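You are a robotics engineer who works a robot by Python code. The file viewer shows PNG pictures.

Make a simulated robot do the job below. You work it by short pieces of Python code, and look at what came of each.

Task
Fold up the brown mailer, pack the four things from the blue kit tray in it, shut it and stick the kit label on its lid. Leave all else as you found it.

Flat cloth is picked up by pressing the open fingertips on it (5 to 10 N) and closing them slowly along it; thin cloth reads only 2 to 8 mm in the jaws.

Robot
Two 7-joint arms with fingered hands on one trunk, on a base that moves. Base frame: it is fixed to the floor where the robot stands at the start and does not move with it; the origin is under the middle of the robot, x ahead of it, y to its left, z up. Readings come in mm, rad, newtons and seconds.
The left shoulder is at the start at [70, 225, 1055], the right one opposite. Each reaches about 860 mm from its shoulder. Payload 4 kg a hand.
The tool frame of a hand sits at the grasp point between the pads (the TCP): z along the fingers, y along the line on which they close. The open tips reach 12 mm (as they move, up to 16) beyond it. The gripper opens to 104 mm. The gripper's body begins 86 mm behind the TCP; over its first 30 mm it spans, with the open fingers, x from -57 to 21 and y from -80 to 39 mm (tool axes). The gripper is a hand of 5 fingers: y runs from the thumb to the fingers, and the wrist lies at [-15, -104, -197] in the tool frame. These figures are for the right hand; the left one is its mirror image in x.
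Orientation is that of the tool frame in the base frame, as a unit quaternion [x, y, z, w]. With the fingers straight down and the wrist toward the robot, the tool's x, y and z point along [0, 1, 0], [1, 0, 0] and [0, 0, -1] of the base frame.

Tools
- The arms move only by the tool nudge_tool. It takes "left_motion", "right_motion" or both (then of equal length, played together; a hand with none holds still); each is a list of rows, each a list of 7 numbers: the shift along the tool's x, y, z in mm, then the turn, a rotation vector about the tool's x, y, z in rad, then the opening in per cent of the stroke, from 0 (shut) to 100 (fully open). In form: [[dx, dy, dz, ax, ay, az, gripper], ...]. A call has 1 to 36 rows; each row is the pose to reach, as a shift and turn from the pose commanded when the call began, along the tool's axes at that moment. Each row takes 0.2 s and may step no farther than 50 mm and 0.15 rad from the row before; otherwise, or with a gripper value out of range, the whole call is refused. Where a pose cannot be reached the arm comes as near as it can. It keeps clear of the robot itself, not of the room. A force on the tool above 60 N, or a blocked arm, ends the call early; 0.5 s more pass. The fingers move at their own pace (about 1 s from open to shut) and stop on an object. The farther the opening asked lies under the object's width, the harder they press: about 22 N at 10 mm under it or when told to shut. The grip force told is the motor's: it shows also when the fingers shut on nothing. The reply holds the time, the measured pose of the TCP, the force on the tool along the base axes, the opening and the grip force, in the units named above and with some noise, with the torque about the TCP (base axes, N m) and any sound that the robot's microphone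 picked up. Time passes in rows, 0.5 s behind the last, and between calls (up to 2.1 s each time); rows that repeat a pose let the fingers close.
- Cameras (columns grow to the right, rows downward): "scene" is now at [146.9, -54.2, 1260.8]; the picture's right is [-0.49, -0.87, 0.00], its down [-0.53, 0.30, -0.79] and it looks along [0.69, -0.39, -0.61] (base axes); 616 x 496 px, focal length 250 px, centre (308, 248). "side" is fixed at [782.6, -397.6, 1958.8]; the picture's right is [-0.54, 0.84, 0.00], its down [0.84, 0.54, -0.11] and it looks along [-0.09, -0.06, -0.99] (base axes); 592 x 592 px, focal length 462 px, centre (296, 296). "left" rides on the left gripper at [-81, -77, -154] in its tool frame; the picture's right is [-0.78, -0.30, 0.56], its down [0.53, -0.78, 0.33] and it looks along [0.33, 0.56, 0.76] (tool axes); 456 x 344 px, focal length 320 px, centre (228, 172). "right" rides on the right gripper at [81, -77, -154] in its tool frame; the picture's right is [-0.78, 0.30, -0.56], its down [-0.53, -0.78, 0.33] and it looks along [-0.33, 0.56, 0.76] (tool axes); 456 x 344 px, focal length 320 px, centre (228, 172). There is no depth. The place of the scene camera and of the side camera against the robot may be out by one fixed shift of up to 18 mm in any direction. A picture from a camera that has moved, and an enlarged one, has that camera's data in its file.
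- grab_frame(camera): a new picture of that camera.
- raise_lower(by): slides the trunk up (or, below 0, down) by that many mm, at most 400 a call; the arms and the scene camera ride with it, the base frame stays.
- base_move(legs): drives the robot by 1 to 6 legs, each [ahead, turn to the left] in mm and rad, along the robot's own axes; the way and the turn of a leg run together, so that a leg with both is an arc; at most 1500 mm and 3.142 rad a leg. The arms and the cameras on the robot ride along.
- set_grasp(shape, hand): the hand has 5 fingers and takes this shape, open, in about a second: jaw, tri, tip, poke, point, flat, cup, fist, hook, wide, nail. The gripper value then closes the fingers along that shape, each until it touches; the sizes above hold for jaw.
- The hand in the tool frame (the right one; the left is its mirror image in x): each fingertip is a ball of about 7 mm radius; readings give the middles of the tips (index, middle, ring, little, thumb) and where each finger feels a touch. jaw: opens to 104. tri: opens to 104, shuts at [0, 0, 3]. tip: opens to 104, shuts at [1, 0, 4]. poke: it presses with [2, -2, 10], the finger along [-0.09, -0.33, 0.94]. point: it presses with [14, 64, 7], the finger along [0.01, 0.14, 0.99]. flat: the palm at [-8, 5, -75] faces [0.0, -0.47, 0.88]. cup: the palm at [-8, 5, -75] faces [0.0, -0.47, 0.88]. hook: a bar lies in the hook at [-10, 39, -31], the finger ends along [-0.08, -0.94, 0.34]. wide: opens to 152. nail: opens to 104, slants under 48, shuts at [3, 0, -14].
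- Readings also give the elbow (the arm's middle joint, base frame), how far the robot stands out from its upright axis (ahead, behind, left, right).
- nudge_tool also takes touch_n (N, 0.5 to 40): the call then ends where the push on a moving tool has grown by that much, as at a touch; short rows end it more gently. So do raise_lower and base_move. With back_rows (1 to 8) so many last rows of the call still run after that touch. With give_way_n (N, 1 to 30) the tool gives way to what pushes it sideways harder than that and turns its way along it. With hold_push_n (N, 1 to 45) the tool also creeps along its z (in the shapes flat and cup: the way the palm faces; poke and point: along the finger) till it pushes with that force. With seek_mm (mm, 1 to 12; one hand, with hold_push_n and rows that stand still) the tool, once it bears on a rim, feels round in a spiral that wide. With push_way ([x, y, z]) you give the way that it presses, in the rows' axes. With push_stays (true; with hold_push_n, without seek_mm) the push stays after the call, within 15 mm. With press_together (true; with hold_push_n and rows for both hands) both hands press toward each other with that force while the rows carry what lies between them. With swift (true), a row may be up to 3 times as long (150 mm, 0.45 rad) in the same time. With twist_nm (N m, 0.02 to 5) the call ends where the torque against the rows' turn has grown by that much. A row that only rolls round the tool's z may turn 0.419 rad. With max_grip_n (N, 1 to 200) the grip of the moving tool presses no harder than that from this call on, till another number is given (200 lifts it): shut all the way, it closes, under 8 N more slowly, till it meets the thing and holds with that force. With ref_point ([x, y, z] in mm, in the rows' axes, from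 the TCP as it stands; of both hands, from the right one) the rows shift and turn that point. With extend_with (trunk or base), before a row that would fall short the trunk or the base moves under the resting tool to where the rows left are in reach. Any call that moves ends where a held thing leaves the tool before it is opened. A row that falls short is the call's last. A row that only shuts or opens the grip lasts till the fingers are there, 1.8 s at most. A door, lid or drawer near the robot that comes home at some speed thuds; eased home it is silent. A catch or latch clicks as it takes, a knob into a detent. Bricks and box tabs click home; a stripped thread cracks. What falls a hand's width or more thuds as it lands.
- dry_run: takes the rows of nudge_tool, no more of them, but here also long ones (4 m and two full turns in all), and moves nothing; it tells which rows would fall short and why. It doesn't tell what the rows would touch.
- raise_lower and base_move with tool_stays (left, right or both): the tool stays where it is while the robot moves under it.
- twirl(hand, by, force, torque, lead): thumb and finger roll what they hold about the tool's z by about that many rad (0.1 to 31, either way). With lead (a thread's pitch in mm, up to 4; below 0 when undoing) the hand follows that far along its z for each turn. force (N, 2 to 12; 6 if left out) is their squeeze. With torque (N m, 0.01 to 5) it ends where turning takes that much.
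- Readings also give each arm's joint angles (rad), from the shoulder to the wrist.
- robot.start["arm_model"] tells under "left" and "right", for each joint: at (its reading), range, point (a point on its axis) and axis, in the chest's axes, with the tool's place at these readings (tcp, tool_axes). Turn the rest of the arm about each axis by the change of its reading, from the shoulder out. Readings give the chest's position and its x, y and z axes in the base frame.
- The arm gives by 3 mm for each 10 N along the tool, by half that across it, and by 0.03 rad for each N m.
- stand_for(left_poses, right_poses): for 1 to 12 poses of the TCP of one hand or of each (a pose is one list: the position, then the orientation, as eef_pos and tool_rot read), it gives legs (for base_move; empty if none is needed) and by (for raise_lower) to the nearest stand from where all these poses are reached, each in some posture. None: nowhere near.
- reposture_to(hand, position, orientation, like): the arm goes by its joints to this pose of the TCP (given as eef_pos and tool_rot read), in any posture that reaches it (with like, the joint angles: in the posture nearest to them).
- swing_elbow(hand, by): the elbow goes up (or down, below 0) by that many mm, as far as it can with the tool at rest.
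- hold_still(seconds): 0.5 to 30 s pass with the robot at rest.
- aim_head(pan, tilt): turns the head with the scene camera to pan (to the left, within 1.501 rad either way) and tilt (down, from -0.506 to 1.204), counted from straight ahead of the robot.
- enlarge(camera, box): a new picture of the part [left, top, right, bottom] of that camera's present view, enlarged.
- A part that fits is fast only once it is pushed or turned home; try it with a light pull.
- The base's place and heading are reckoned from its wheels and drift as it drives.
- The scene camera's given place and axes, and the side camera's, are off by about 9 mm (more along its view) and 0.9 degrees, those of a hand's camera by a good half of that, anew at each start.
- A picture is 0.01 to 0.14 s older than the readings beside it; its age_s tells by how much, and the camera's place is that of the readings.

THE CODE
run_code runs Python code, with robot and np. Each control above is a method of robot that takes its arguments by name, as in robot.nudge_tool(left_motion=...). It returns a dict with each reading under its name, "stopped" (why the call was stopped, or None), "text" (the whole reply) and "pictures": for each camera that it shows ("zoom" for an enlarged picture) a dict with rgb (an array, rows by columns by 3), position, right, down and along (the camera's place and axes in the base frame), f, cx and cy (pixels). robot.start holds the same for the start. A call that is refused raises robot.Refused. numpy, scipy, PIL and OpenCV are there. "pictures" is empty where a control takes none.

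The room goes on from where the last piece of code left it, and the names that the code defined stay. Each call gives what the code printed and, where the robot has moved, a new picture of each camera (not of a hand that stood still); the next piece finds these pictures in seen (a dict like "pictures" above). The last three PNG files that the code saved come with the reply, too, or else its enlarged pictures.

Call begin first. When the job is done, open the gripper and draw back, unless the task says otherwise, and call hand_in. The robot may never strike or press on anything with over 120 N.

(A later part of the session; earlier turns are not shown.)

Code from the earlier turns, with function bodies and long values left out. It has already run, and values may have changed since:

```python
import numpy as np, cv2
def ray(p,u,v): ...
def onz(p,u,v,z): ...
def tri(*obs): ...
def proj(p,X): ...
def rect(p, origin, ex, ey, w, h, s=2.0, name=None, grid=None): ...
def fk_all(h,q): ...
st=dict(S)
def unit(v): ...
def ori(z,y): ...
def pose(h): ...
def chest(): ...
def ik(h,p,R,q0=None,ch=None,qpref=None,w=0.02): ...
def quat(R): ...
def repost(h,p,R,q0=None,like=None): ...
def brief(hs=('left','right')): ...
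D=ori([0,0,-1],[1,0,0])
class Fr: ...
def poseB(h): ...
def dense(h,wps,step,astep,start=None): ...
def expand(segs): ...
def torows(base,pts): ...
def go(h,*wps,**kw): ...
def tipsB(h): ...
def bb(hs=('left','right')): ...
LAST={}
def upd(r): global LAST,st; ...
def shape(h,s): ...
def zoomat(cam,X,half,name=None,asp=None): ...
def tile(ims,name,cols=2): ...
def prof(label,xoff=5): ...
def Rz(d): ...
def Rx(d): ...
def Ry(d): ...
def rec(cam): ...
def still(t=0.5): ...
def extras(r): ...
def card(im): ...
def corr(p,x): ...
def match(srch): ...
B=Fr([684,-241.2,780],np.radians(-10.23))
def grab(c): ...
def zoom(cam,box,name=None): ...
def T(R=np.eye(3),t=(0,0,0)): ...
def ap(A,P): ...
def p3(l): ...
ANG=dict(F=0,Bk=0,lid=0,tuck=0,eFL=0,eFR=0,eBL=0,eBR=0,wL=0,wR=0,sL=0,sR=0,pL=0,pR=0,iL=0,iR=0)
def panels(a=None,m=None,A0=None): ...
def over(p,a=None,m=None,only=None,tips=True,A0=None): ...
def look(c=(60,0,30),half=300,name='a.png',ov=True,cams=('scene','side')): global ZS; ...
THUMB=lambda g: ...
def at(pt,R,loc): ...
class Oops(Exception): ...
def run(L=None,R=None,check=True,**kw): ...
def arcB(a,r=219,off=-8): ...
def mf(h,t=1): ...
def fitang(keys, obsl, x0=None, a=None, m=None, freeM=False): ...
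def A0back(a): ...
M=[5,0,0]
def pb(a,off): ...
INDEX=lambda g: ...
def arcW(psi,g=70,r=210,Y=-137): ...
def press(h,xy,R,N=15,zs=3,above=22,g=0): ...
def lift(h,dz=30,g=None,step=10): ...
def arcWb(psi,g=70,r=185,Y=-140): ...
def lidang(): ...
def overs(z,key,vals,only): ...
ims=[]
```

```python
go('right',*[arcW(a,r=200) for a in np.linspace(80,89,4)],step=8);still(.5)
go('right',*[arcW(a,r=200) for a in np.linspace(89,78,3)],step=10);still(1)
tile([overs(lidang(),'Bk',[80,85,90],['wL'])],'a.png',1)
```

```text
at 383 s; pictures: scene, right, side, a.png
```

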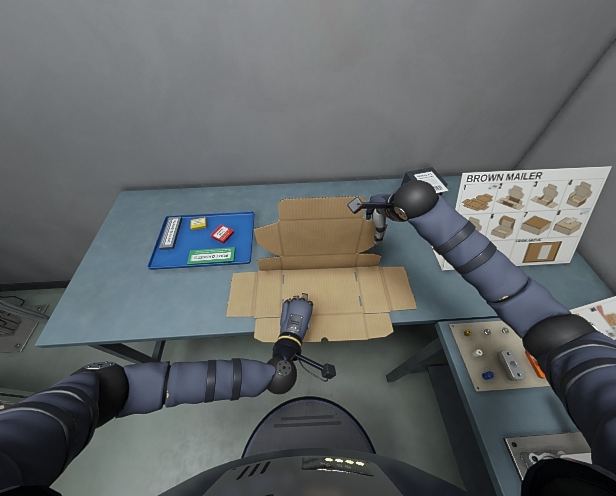

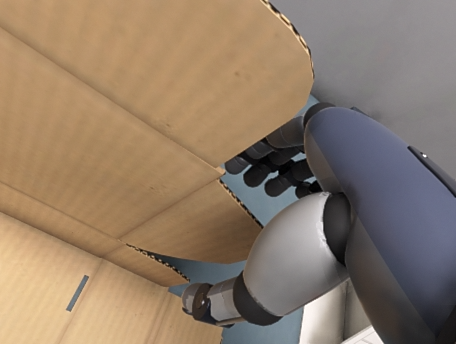

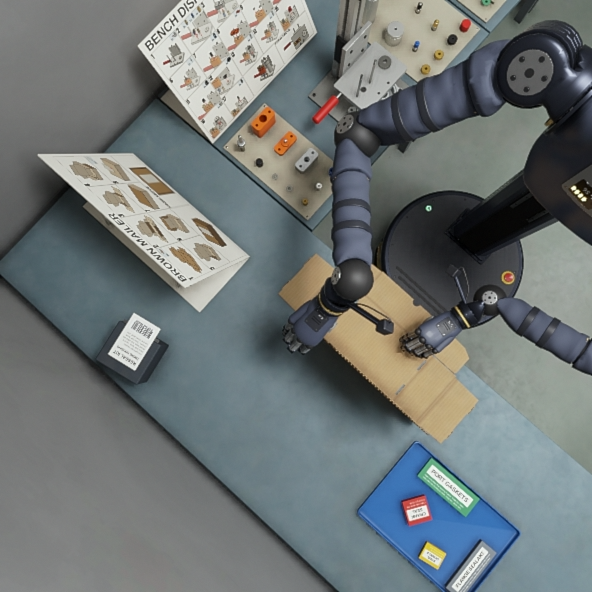

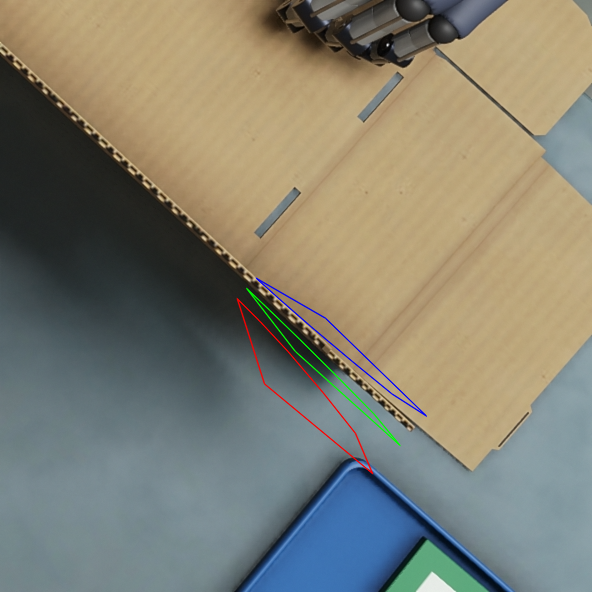

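```python
ANG.update(Bk=87.5,lid=0)
p,R=poseB('right')
go('right',(p+[0,-20,70],D,70),([40,-200,290],D,70),([-60,-160,200],Rz(15)@D,60))
lift('left',40)
RL=Rz(-80)@D
go('left',([-30,60,90],Rz(-50)@Ry(-15)@D,0),([12,55,60],RL,0))
press('left',(12,55),RL,N=24)
def arcF(a,r=62,Y=-55,g=60,off=8.5):
    t=np.radians(a);d=np.array([-np.cos(t),0,np.sin(t)]);n=np.array([-np.sin(t),0,-np.cos(t)])
    Rq=Rz(15*max(0,1-a/90))@Ry(min(0,-60+max(a,0)*2/3))@D
    return (at(np.array([M[0]-78,Y,1.5])+r*d+off*n,Rq,THUMB(g)),Rq,g)
Rq=Rz(15)@Ry(-30)@D
go('right',(at([-165,-55,90],Rq,THUMB(60)),Rq,60),arcF(0,r=98,off=-20),arcF(0,r=95,off=22),arcF(0,r=63,off=22));bb('right')
look(c=(0,0,30),half=260)
```

```text
>> stopped in row 5 (left hand): the force on the tool changed by as much as was asked; the commanded pose now lies on the row's line, as far along as the tool got
left pB [13.6 51.7 12.1] FB [-0.3 -1.4 22.5] open 0.1 g 22.4 q [1.44, 0.12, -2.53, 1.23, 0.29, 0.21, 1.25] elb [639.4, 78.2, 1237.3]
    left_touch [None, [7.6, 2.8, 2.6], None, None, None]
right pB [-118.8  -50.4   14. ] FB [-0.  -0.3 -0.2] open 62.2 g 0.1 q [-0.26, 0.45, -0.84, 1.44, -2.27, -0.94, 2.54] elb [153.2, -454.1, 1006.2]
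at 397 s; pictures: scene, right, left, side, a.png
```

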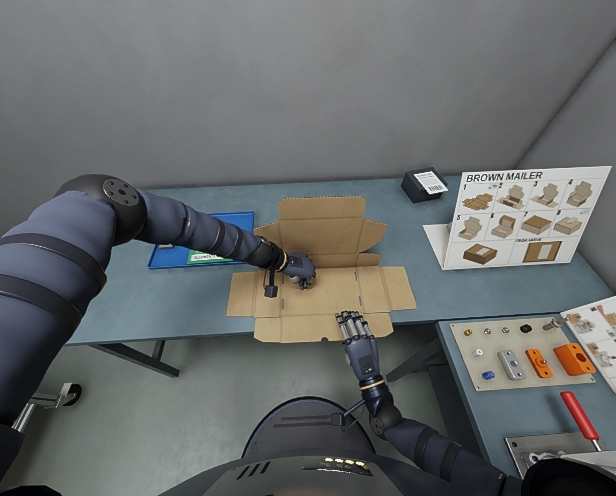

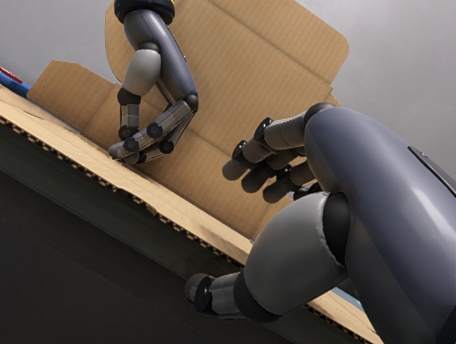

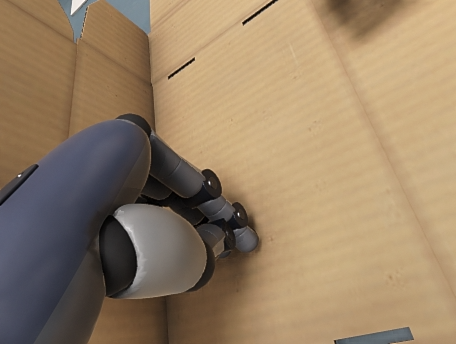

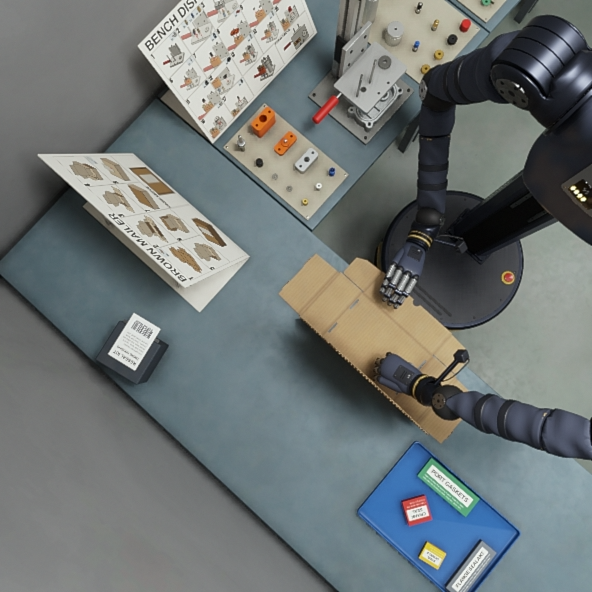

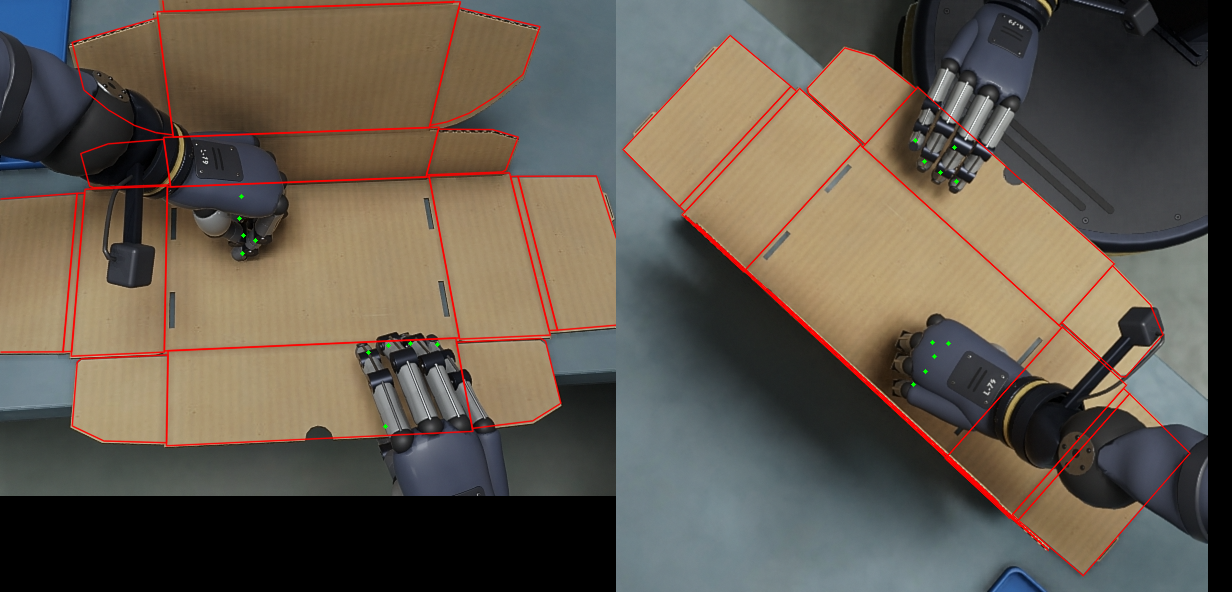

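```python
go('right',*[arcF(a) for a in (0,8,16,24,32,40)],step=8);print(mf('right'),LAST.get('right_touch'));bb('left')
go('right',*[arcF(a,r=60) for a in (50,60,70,80,90)],step=8);print(mf('right'),LAST.get('right_touch'));bb('left')
go('right',*[arcF(a,r=60) for a in (100,110,120,130)],step=8);print(mf('right'),LAST.get('right_touch'),tipsB('right')[4]);bb('left')
ANG['F']=128
look(c=(0,0,30),half=220)
```

```text
[-1.6 -1.8 -3.7] [None, None, None, None, [0.2, -34.8, -7.7]]
left pB [13.6 51.7 12.1] FB [ 0.1 -1.5 24.1] open 0.1 g 22.6 q [1.43, 0.12, -2.53, 1.23, 0.29, 0.21, 1.25] elb [639.4, 78.2, 1237.3]
    left_touch [None, [6.7, 3.5, 3.8], None, None, None]
[-3.7 -1.7 -1.6] [None, None, None, None, [-0.6, -32.9, 2.8]]
left pB [13.7 51.9 12.1] FB [-0.6 -0.3 23.6] open 0.1 g 22.6 q [1.43, 0.12, -2.53, 1.23, 0.29, 0.21, 1.25] elb [639.4, 78.2, 1237.3]
    left_touch [None, [7.1, 3.4, 3.3], None, None, None]
[-5.2  0.8  0.9] [None, None, None, None, [0.5, -34.4, 6.7]] [-39.8 -55.3  53.9]
left pB [13.7 51.9 12.2] FB [ 1.4 -1.7 22.7] open 0.1 g 21.9 q [1.43, 0.12, -2.53, 1.23, 0.29, 0.21, 1.25] elb [639.4, 78.2, 1237.3]
    left_touch [None, [6.6, 3.7, 3.3], None, None, None]
at 407 s; pictures: scene, right, side, a.png
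```

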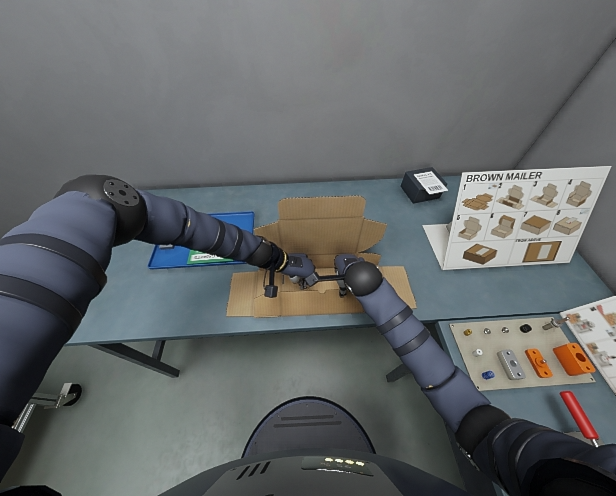

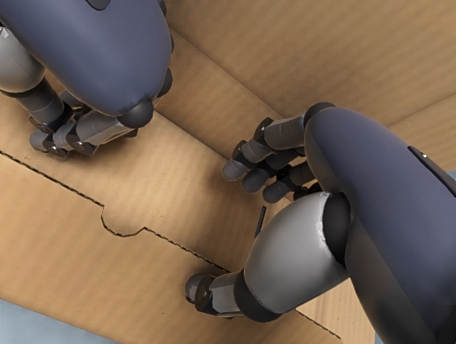

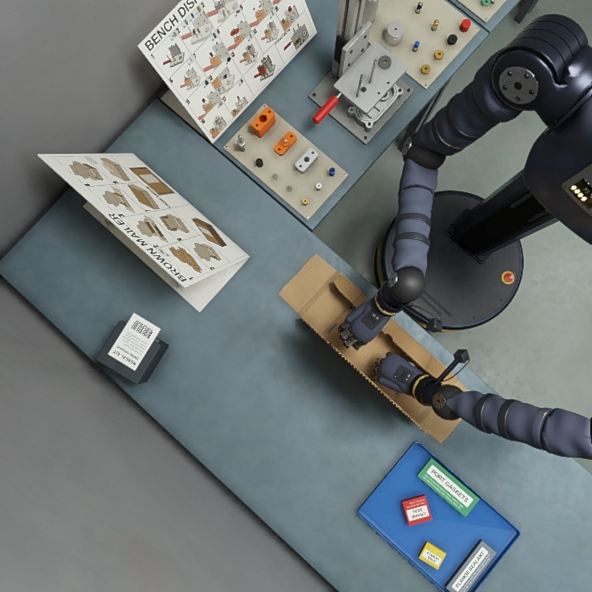

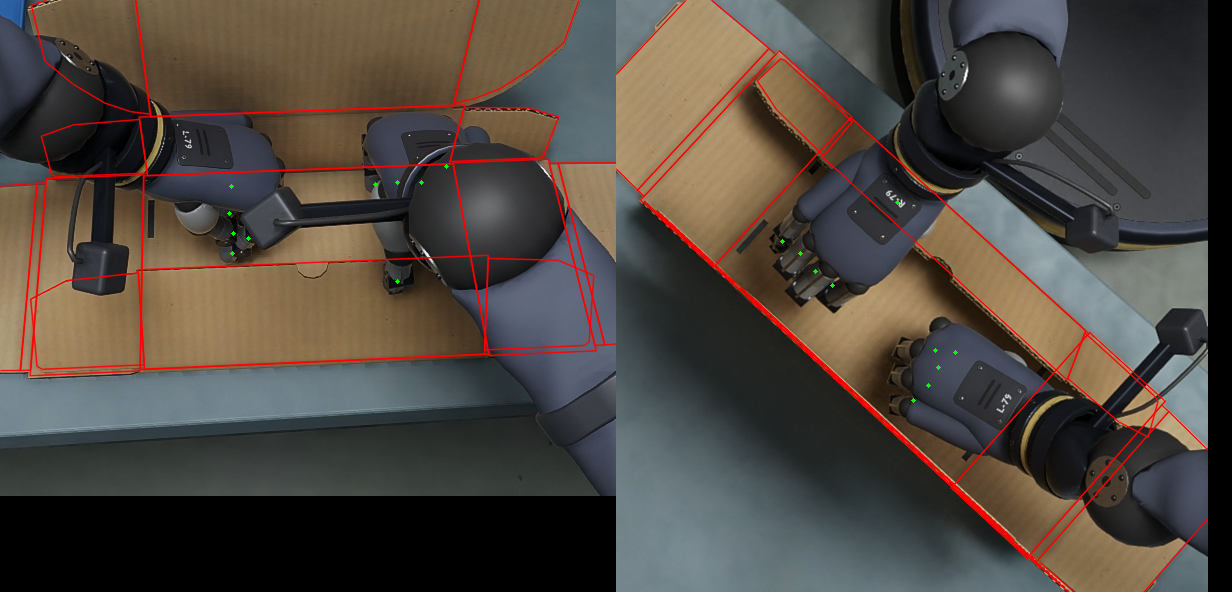

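```python
go('right',*[arcF(a,r=60) for a in (120,110,100,90)],arcF(90,r=60,off=30),step=8);still(1)
p,R=poseB('right');go('right',(p+[0,0,50],R,60),(p+[20,-110,70],R,60))
ANG['F']=90
z=zoomat('side',(-73,-40,40),170);z2=zoomat('scene',(-73,0,40),220)
tile([overs(z,'F',[80,90,100],['F','eFR']),overs(z2,'F',[80,90,100],['F','eFR','eFL'])],'a.png')
```

```text
at 412 s; pictures: scene, right, side, a.png
```

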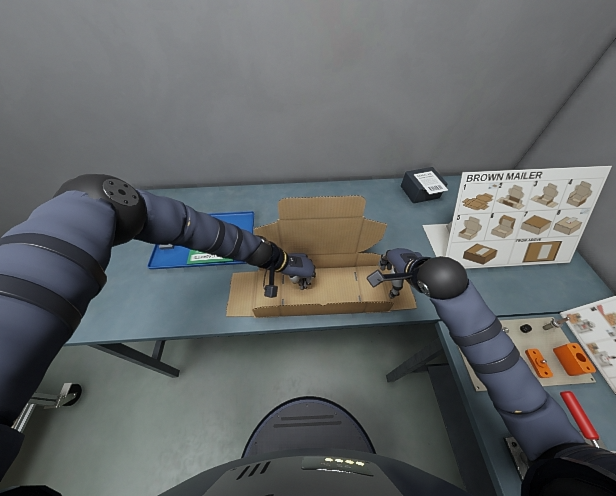

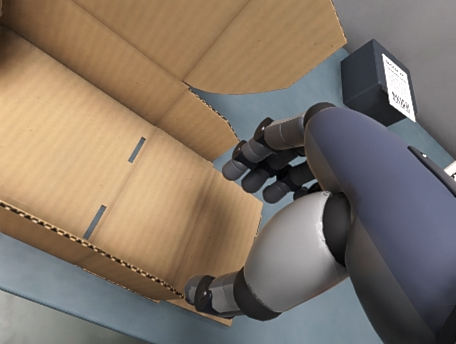

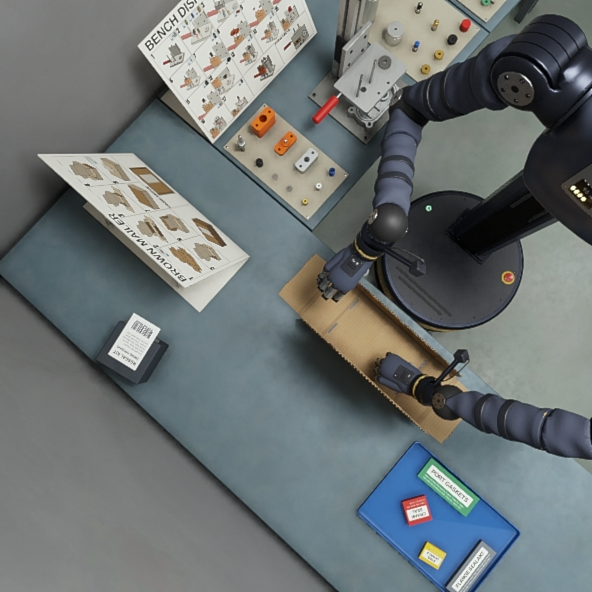

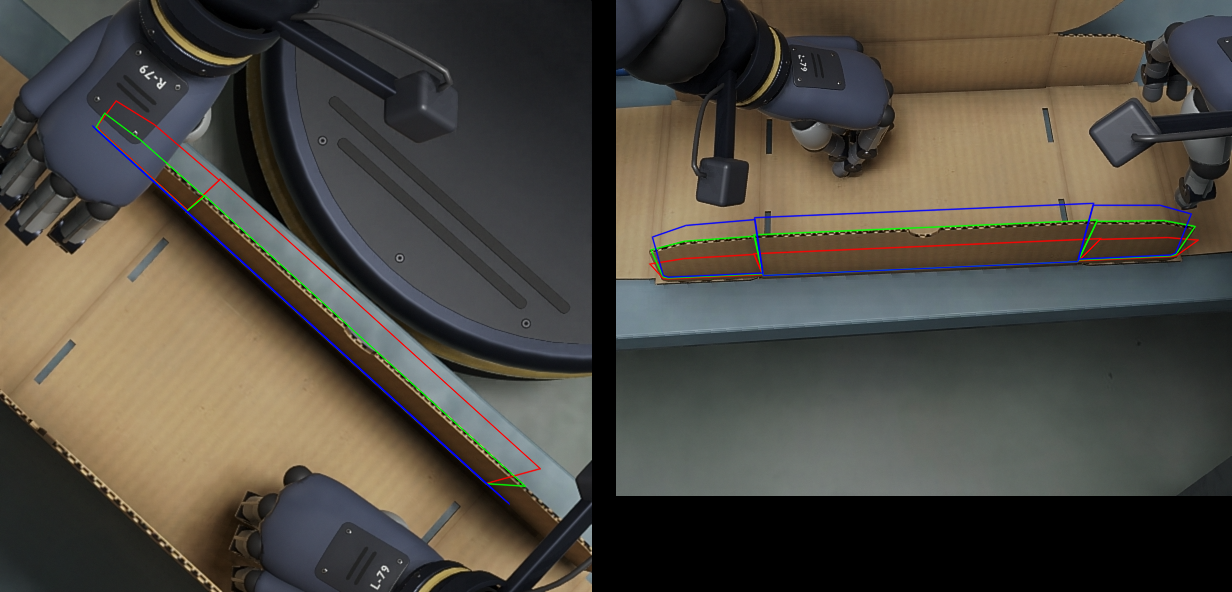

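```python
def chain(pts,rs,lab):
    out=[]
    for i in range(len(pts)-1):
        a,b=np.array(pts[i],float),np.array(pts[i+1],float);n=max(1,int(np.linalg.norm(b-a)/6))
        for k in range(n+(i==len(pts)-2)): out.append((a+(b-a)*k/n,rs[i]+(rs[i+1]-rs[i])*k/n,lab))
    return out
def handS(h,shp,g):
    I=lambda a,b,c:np.array([np.interp(g,[0,50,100],[a[i],b[i],c[i]]) for i in range(2)])
    S=[]
    f=lambda x,yz:[x,yz[0],yz[1]]
    S+=chain([[10,31,-80],f(8,I((18,-33),(44,-33),(48,-35))),f(7,I((13,-7),(41,-7),(56,-10))),f(6 if shp=='jaw' else 2,I((6,4),(33.5,4),(59,3)))],[9,8,7.5,7],'index')
    for x,x0,dz,lab in((-11,-10,0,'middle'),(-28,-29,-4,'ring'),(-43,-48,-17,'little')):
        if shp=='jaw': S+=chain([[x0,32,-80+dz/3],f(x,I((34,-29),(54,-34),(62,-40))+[dz/3,dz*.7]),f(x,I((19,-5),(46,-7),(64,-11))+[0,dz]),f(x,I((6,4),(33.5,4),(59,4))+[0,dz])],[9,8,7.5,7],lab)
        else: S+=chain([[x0,32,-80+dz/3],[x,32+dz/3,-28+dz*.7],[x,3,-30+dz*.7],[x+3,-6,-48+dz*.8]],[9,8,7.5,7],lab)
    mcp=I((-26,-48),(-44,-50),(-42,-50))
    S+=chain([[6,-29,-99],f(5,(mcp+[-29,-99])/2),f(2,mcp),f(0,I((-15,-14),(-42,-14),(-55,-16))),f(0,I((-7,3),(-33.5,3),(-60,2)))],[11,15,10,8,7],'thumb')
    for x in(7,-10,-27,-43): S+=chain([[x,24,-84],[x,-15,-102],[x*.8-3,-50,-120]],[13,14,15],'palm')
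    S+=chain([[-15,-62,-144],[-15,-104,-197]],[40,48],'wrist')
    S+=chain([[20,-75,-160],[88,-86,-168]],[10,12],'cam')+[(np.array([88,-86,-168.]),28,'cam')]
    P=np.array([s[0] for s in S],float);P[:,0]*=(1 if h=='right' else -1)
    return P,np.array([s[1] for s in S]),np.array([s[2] for s in S])
def dpoly(A,V,P):
    L=(P-A[:3,3])@A[:3,:3];poly=V[:,:2].astype(np.float32).reshape(-1,1,2)
    d=np.array([max(0,-cv2.pointPolygonTest(poly,(float(x),float(y)),True)) for x,y in L[:,:2]])
    return np.hypot(d,np.maximum(np.abs(L[:,2])-1.5,0))
def clear(h,w,a=None,shp='jaw',other=None,lim=6,lab='',m=None):
    P,r,L=handS(h,shp,w[2]);P=w[0]+P@w[1].T;out=[]
    for k,(A,V) in panels(a,m).items():
        d=dpoly(A,V,P)-r
        for l in np.unique(L[d<lim]): out.append('%s-%s %.0f'%(l,k,d[L==l].min()))
    d=P[:,2]-r
    if d.min()<lim: out.append('%s-table %.0f'%(L[d.argmin()],d.min()))
    if other:
        h2='left' if h=='right' else 'right';p2,R2=poseB(h2) if len(other)==2 else other[2:]
        P2,r2,L2=handS(h2,other[0],other[1]);P2=p2+P2@R2.T
        d=np.linalg.norm(P[:,None]-P2[None],axis=2)-r[:,None]-r2[None];i,j=np.unravel_index(d.argmin(),d.shape)
        if d.min()<25: out.append('%s-OTHER %s %.0f'%(L[i],L2[j],d.min()))
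    print(lab,'; '.join(out))
def earF(b,s=-1,r=56,z=44,g=38,off=8.5,ymax=65):
    t=np.radians(b);d=np.array([np.sin(t),s*np.cos(t),0]);n=np.array([-np.cos(t),s*np.sin(t),0])
    R=Rz(-s*min(max(b,0)*0.7+5,ymax))@D
    return (at(np.array([M[0]-78,M[1]+s*118.3,z])+r*d+off*n,R,THUMB(g)),R,g)
def earB(b,s=-1,r=56,z=42,off=9,yaw=None):
    t=np.radians(b);d=np.array([-np.sin(t),s*np.cos(t),0]);n=np.array([np.cos(t),s*np.sin(t),0])
    yaw=np.interp(b,[0,60,130],[88,80,65]) if yaw is None else yaw
    R=Rz(-s*yaw)@Ry(-40)@D
    return (at(np.array([M[0]+80,M[1]+s*118.3,z])+r*d+off*n,R,[-2*s,5,4]),R,0)
for b in [0,30,60,90,110,130]: clear('right',earF(b),dict(eFR=b),other=('jaw',0),lab='F%d'%b)
for b in [0,30,60,90,110,130]: clear('right',earB(b),dict(eFR=90,eBR=b),shp='tip',other=('jaw',0),lab='B%d'%b)
go('right',*[earF(b) for b in (0,30,60,90,130)],dry=True)
go('right',*[earB(b) for b in (0,30,60,90,130)],dry=True)
for b in (0,60,130):
    w=earB(b);print(w[0]+w[1]@[-15,-104,-197])
```

```text
F0 thumb-eFR -0
F30 thumb-eFR -0
F60 thumb-eFR -0
F90 thumb-eFR -0
F110 thumb-eFR 0
F130 thumb-eFR 0
B0 index-eBR -6; thumb-eBR 2
B30 index-eBR -4
B60 index-eBR -3
B90 index-eBR -1
B110 index-eBR -0; middle-eBR 5
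B130 index-eBR -0; middle-eBR 4; ring-eBR 4; little-wR 5
  dry: every row is in reach
  dry: right hand would fall short: row 13, 14, 15 (row 13: the arm is stretched; short by 8.0 mm and 0.087 rad; another posture of the arm reaches the last pose; with extend_with the robot looks for a place from which the rows are in reach)
[ 103.6 -387.5  125.9]
[  20.8 -366.5  125.9]
[ -38.2 -289.2  125.9]
at 412 s; pictures: scene, side
```

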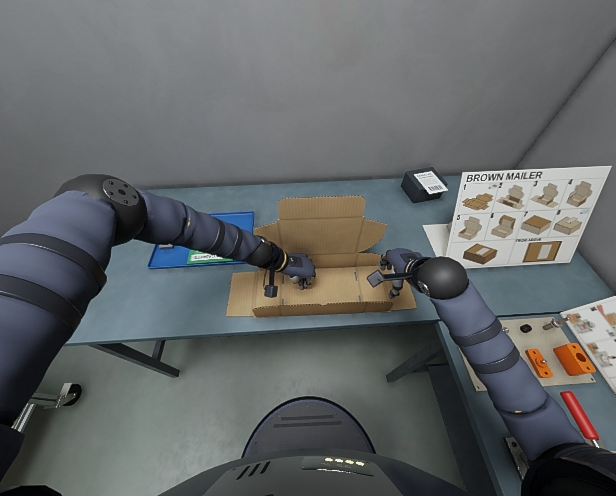

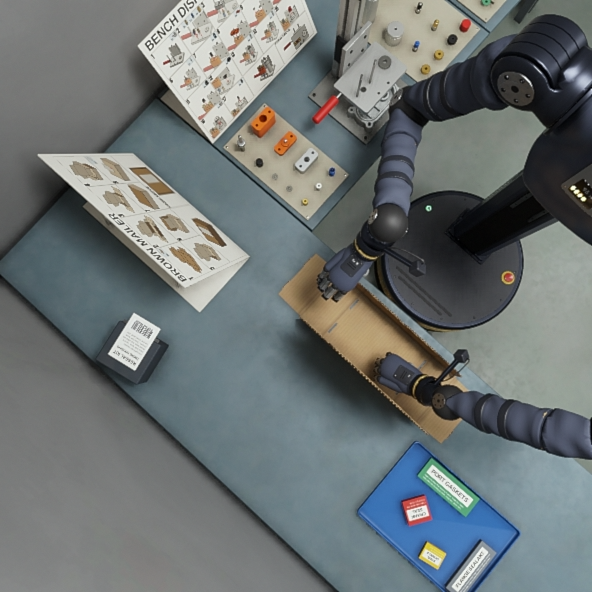

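```python
w0=earF(0,off=22)
go('right',(w0[0]+[0,0,60],w0[1],38),w0,step=15)
go('right',*[earF(b) for b in range(0,131,10)],step=9);print(mf('right'),LAST.get('right_touch'))
ANG['eFR']=128
z=zoomat('side',(-30,-100,40),150);i1=over(z);i0=over(grab('right'))
go('right',*[earF(b) for b in (120,110,100,90,80)],earF(80,off=16),step=10);lift('right',60)
p,R=poseB('right');go('right',(p+[-40,-60,20],Rz(20)@D,38))
z=zoomat('side',(-30,-100,40),150);z2=zoomat('scene',(-30,-100,40),150)
tile([i1,i0,overs(z,'eFR',[80,90,100],['eFR','F']),overs(z2,'eFR',[80,90,100],['eFR','F'])],'a.png')
```

```text
[ 0.4 -1.   0.5] [None, None, None, None, [7.6, -24.2, 4.2]]
at 427 s; pictures: scene, right, side, a.png
```

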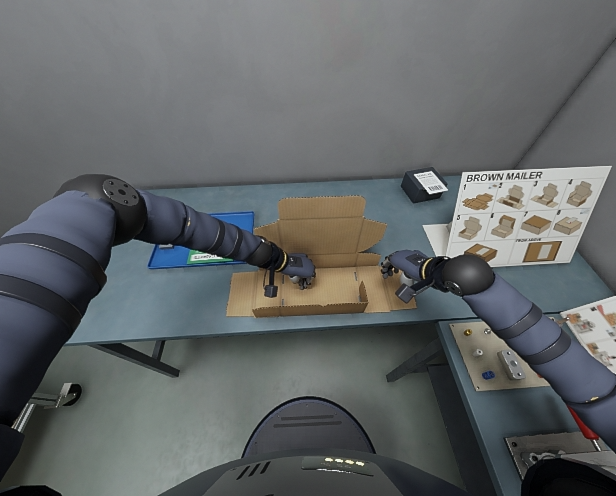

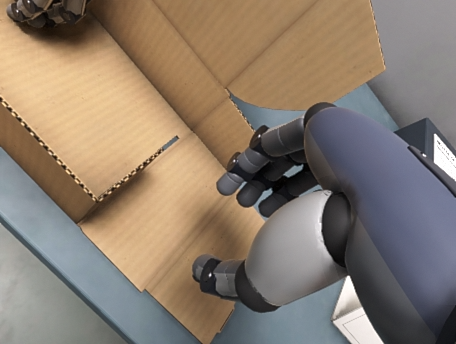

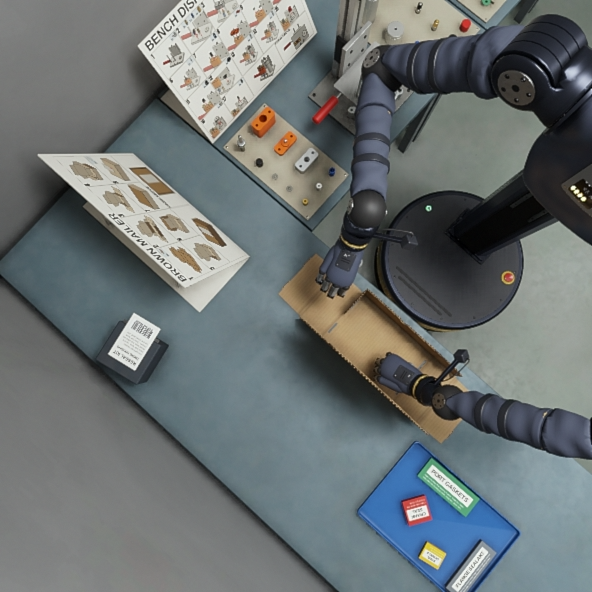

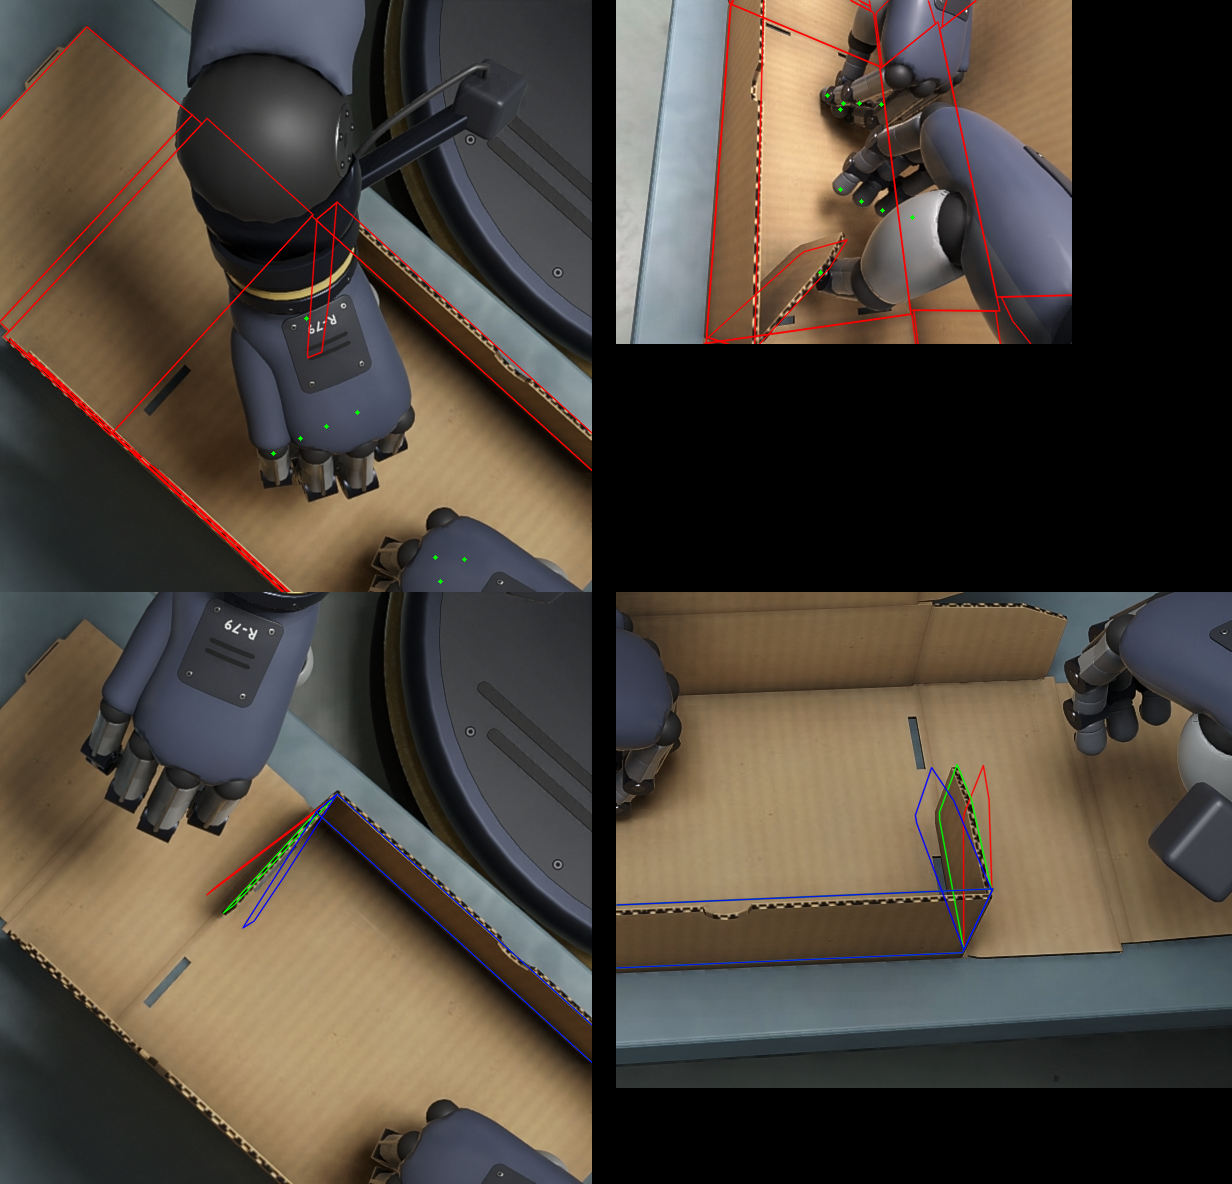

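```python
ANG['eFR']=90
def fitoff(h,shp,g,R,pt,n,key,a,loc):
    # slide the hand along n till it just touches the panel
    A,V=panels(a)[key];P,r,L=handS(h,shp,g);Pr=(P-loc)@R.T
    for off in np.arange(45,0,-0.5):
        d=dpoly(A,V,pt+off*n+Pr)-r
        if d.min()<=0:
            i=d.argmin();return off,L[i],((pt+off*n+Pr[i])-A[:3,3])@A[:3,:3]
    return None,None,None
def earB(b,s=-1,r=58,z=44,extra=0,verbose=False):
    h='right' if s<0 else 'left'
    t=np.radians(b);d=np.array([-np.sin(t),s*np.cos(t),0]);n=np.array([np.cos(t),s*np.sin(t),0])
    yaw=np.interp(b,[0,60,130],[25,35,52]);roll=np.interp(b,[0,60,130],[22,15,0]);tl=np.interp(b,[0,60,130],[0,15,35])
    R=Rx(-s*roll)@Rz(-s*yaw)@Ry(-tl)@D
    pt=np.array([M[0]+78+2,M[1]+s*118.3,z])+r*d;loc=np.array([0,0,4.])
    key='eBR' if s<0 else 'eBL'
    off,l,c_=fitoff(h,'tip',0,R,pt,n,key,{key:b},loc)
    if verbose: print('   ',off,l,c_)
    return (at(pt+(off+extra)*n,R,loc),R,0)
for b in [0,20,40,60,90,110,130]:
    w=earB(b,verbose=True);clear('right',w,dict(eBR=b),shp='tip',other=('jaw',0),lab='B%d'%b,lim=10);print('    wrist',w[0]+w[1]@[-15,-104,-197])
w0=earB(0,extra=12)
go('right',(w0[0]+[-70,-60,40],w0[1],0),(w0[0]+[0,-50,10],w0[1],0),w0,*[earB(b) for b in (0,30,60,90,130)],dry=True)
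```

```text
24.0 thumb [ 63.3 -73.7  -7.5]
B0 thumb-eBR -0
    wrist [  21.1 -305.   208.8]
    18.5 thumb [ 54.8 -75.3  -8.9]
B20 thumb-eBR -0
    wrist [ -16.9 -310.   200.2]
    12.0 thumb [ 48.1 -73.7  -9.1]
B40 index-eBR 2; thumb-eBR -0
    wrist [ -52.1 -305.   190.4]
    13.5 index [ 57.2 -51.4  -8.9]
B60 index-eBR -0; thumb-eBR 5
    wrist [ -74.8 -298.6  179.7]
    16.5 index [ 56.7 -57.7  -8.7]
B90 index-eBR -0
    wrist [ -92.9 -283.9  165.8]
    15.5 index [ 56.5 -62.2  -8.6]
B110 index-eBR -0; middle-eBR 10; thumb-eFR 6
    wrist [ -92.4 -270.7  157. ]
    13.0 index [ 43.7 -60.1  -8.1]
B130 index-eBR -0; middle-eBR 8; ring-eBR 10; thumb-eFR -1
    wrist [ -79.4 -258.2  149. ]
  dry: every row is in reach
at 427 s; pictures: scene, side
```

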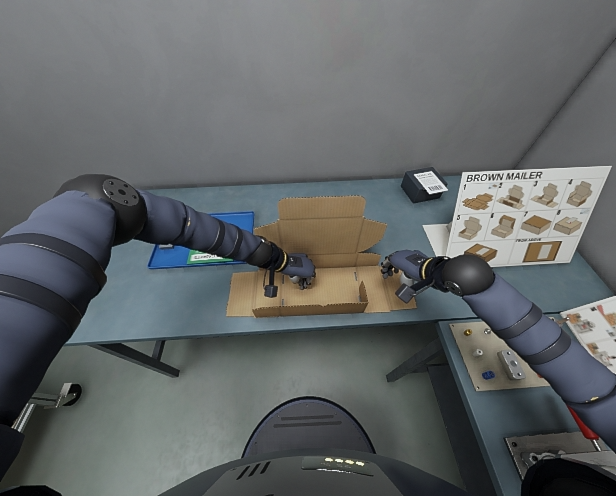

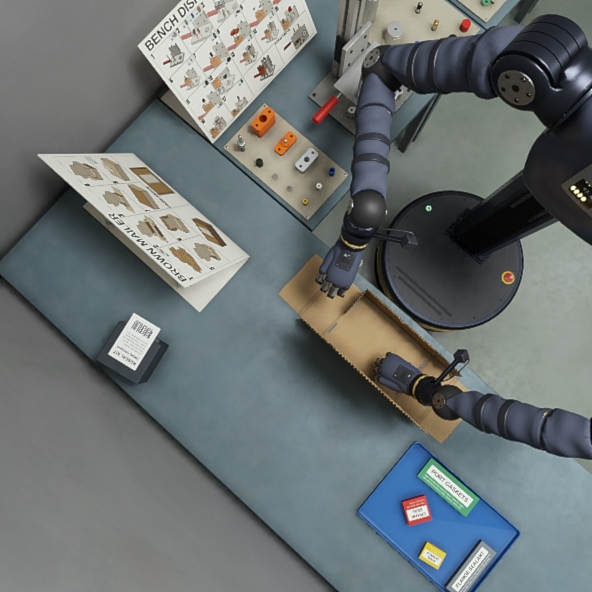

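```python
def eB(b,s=-1,**k): return earB(b,s,r=np.interp(b,[0,40,70],[50,52,58]),**k)
for b in [0,20]:
    w=eB(b,verbose=True);clear('right',w,dict(eBR=b),shp='tip',lab='B%d'%b,lim=10)
w0=eB(0,extra=10)
pre=[(w0[0]+[-90,-55,50],w0[1],0),(w0[0]+[-40,-55,10],w0[1],0),(w0[0]+[0,-50,5],w0[1],0),w0]
for w in pre: clear('right',w,shp='tip',lim=8,lab='pre')
go('right',(pre[0][0]+[0,0,40],pre[0][1],38));shape('right','tip');go('right',(None,None,0))
go('right',*pre,step=20)
go('right',*[eB(b) for b in range(0,61,10)],step=9);print(mf('right'),LAST.get('right_touch'))
ANG['eBR']=60
z=zoomat('scene',(50,-120,40),150);i1=over(z);i0=over(grab('right'))
tile([i1,i0],'a.png')
```

```text
26.0 thumb [ 63.4 -65.7  -9.5]
B0 thumb-eBR -0
    20.5 thumb [ 60.7 -72.2  -9.2]
B20 thumb-eBR -0; index-wR 8; palm-wR 6
pre 
pre 
pre 
pre 
[ 0.3 -0.8  0.1] None
at 440 s; pictures: scene, right, side, a.png
```

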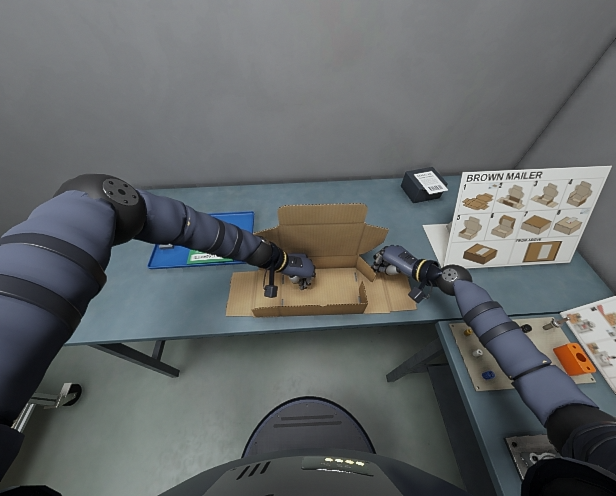

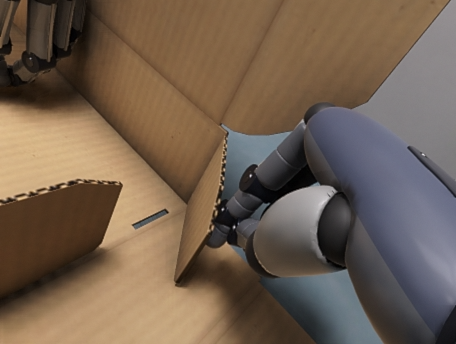

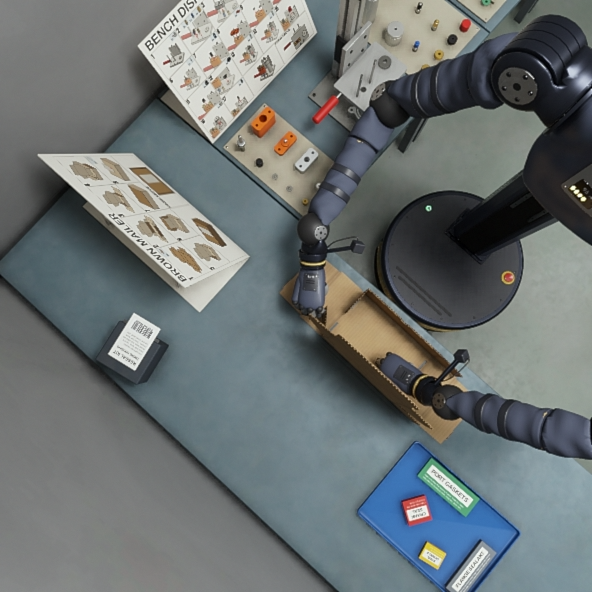

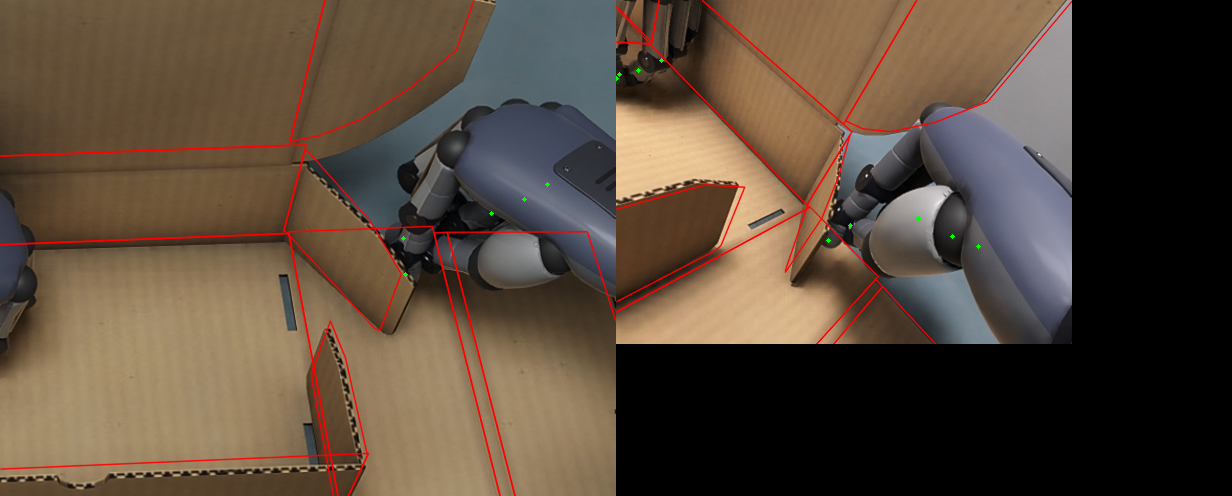

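```python
bb('right');print(st['right_fingertips'])
ANG['Bk']=91
go('right',*[eB(b) for b in range(70,131,10)],step=9);print(mf('right'),LAST.get('right_touch'));bb('right');print(st['right_fingertips'])
ANG['eBR']=128
z=zoomat('scene',(30,-100,40),150);i1=over(z);i0=over(grab('right'))
tile([i1,i0],'a.png')
```

```text
right pB [  42.3 -160.6   46.7] FB [ 0.1 -0.7  0.3] open 0.0 g 22.1 q [0.11, 0.6, -0.33, 1.46, 1.51, -0.6, -0.84] elb [256.0, -519.7, 1025.8]
[[4.0, -10.6, -0.7], [-8.4, -3.0, -57.0], [-24.6, -5.4, -63.3], [-36.7, -5.1, -68.5], [-6.1, 4.4, -1.8]]
[-0.6 -1.1  0.2] None
right pB [ 29.4 -94.2  48.6] FB [-0.  -0.5  0.5] open 0.0 g 5.1 q [0.08, 0.44, -0.28, 1.43, 1.74, -0.71, -1.46] elb [258.8, -478.6, 999.0]
[[4.6, -11.5, -1.9], [-9.1, -4.1, -50.9], [-25.5, -6.0, -59.2], [-36.5, -8.5, -65.5], [-6.3, 2.5, -0.5]]
at 446 s; pictures: scene, right, side, a.png
```

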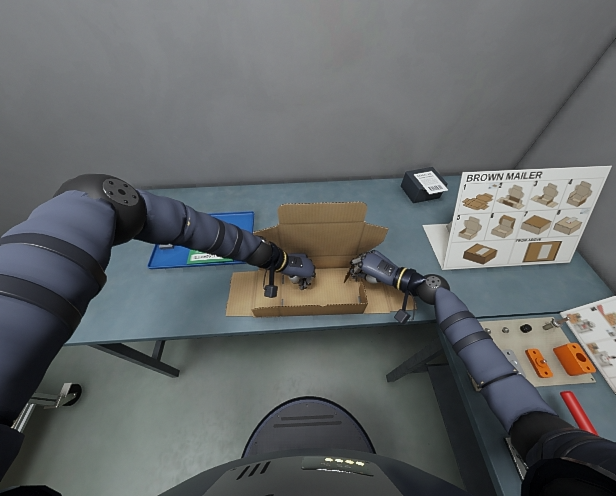

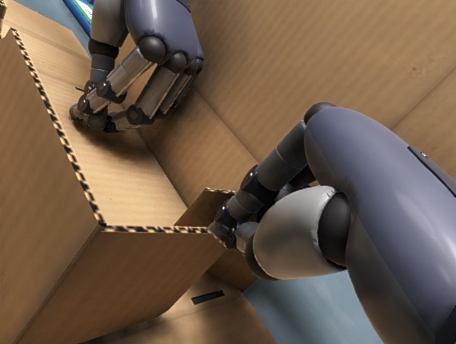

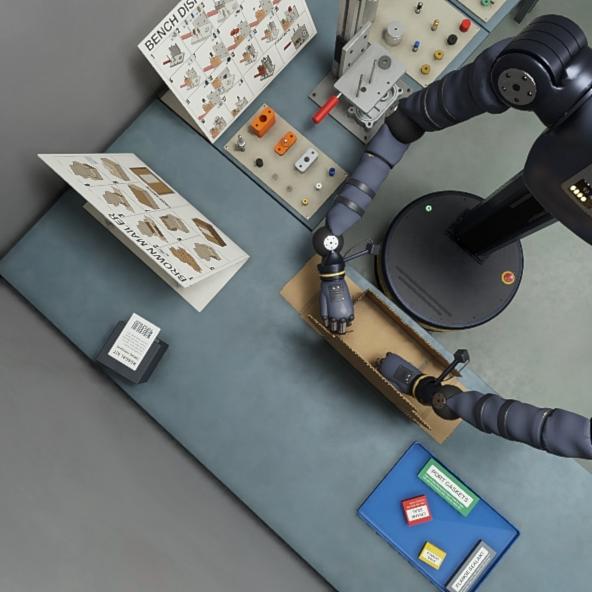

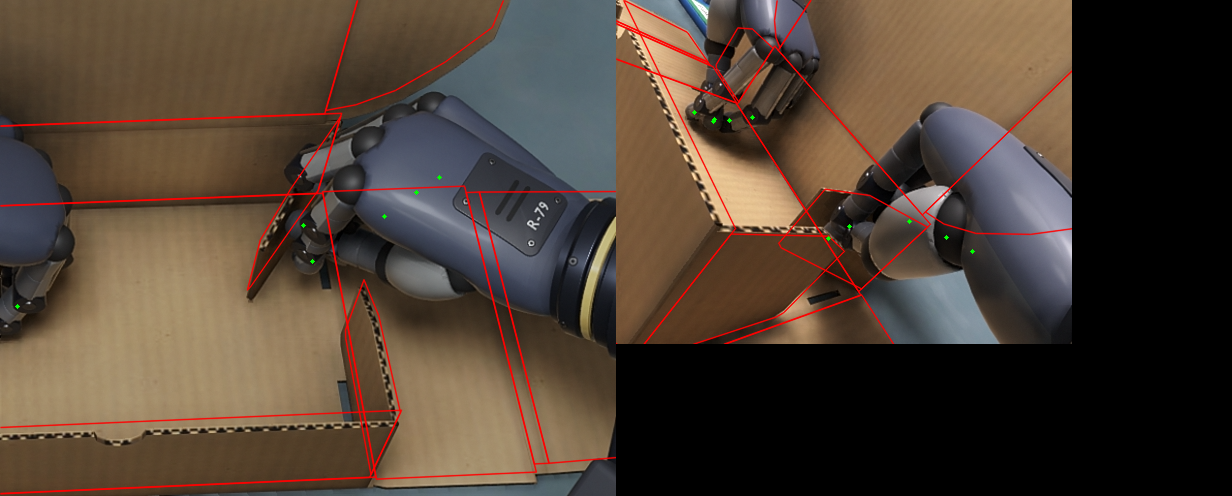

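```python
go('right',*[eB(b) for b in (120,110,100,90,80)],eB(75,extra=8),step=10)
p,R=poseB('right');go('right',(p+[-20,-20,70],R,10),([-40,-200,170],Rz(20)@D,30))
ANG['eBR']=90
z=zoomat('side',(0,-60,40),170);z2=zoomat('scene',(0,-60,40),170)
tile([over(z),over(z2)],'a.png')
```

```text
at 453 s; pictures: scene, right, side, a.png
```

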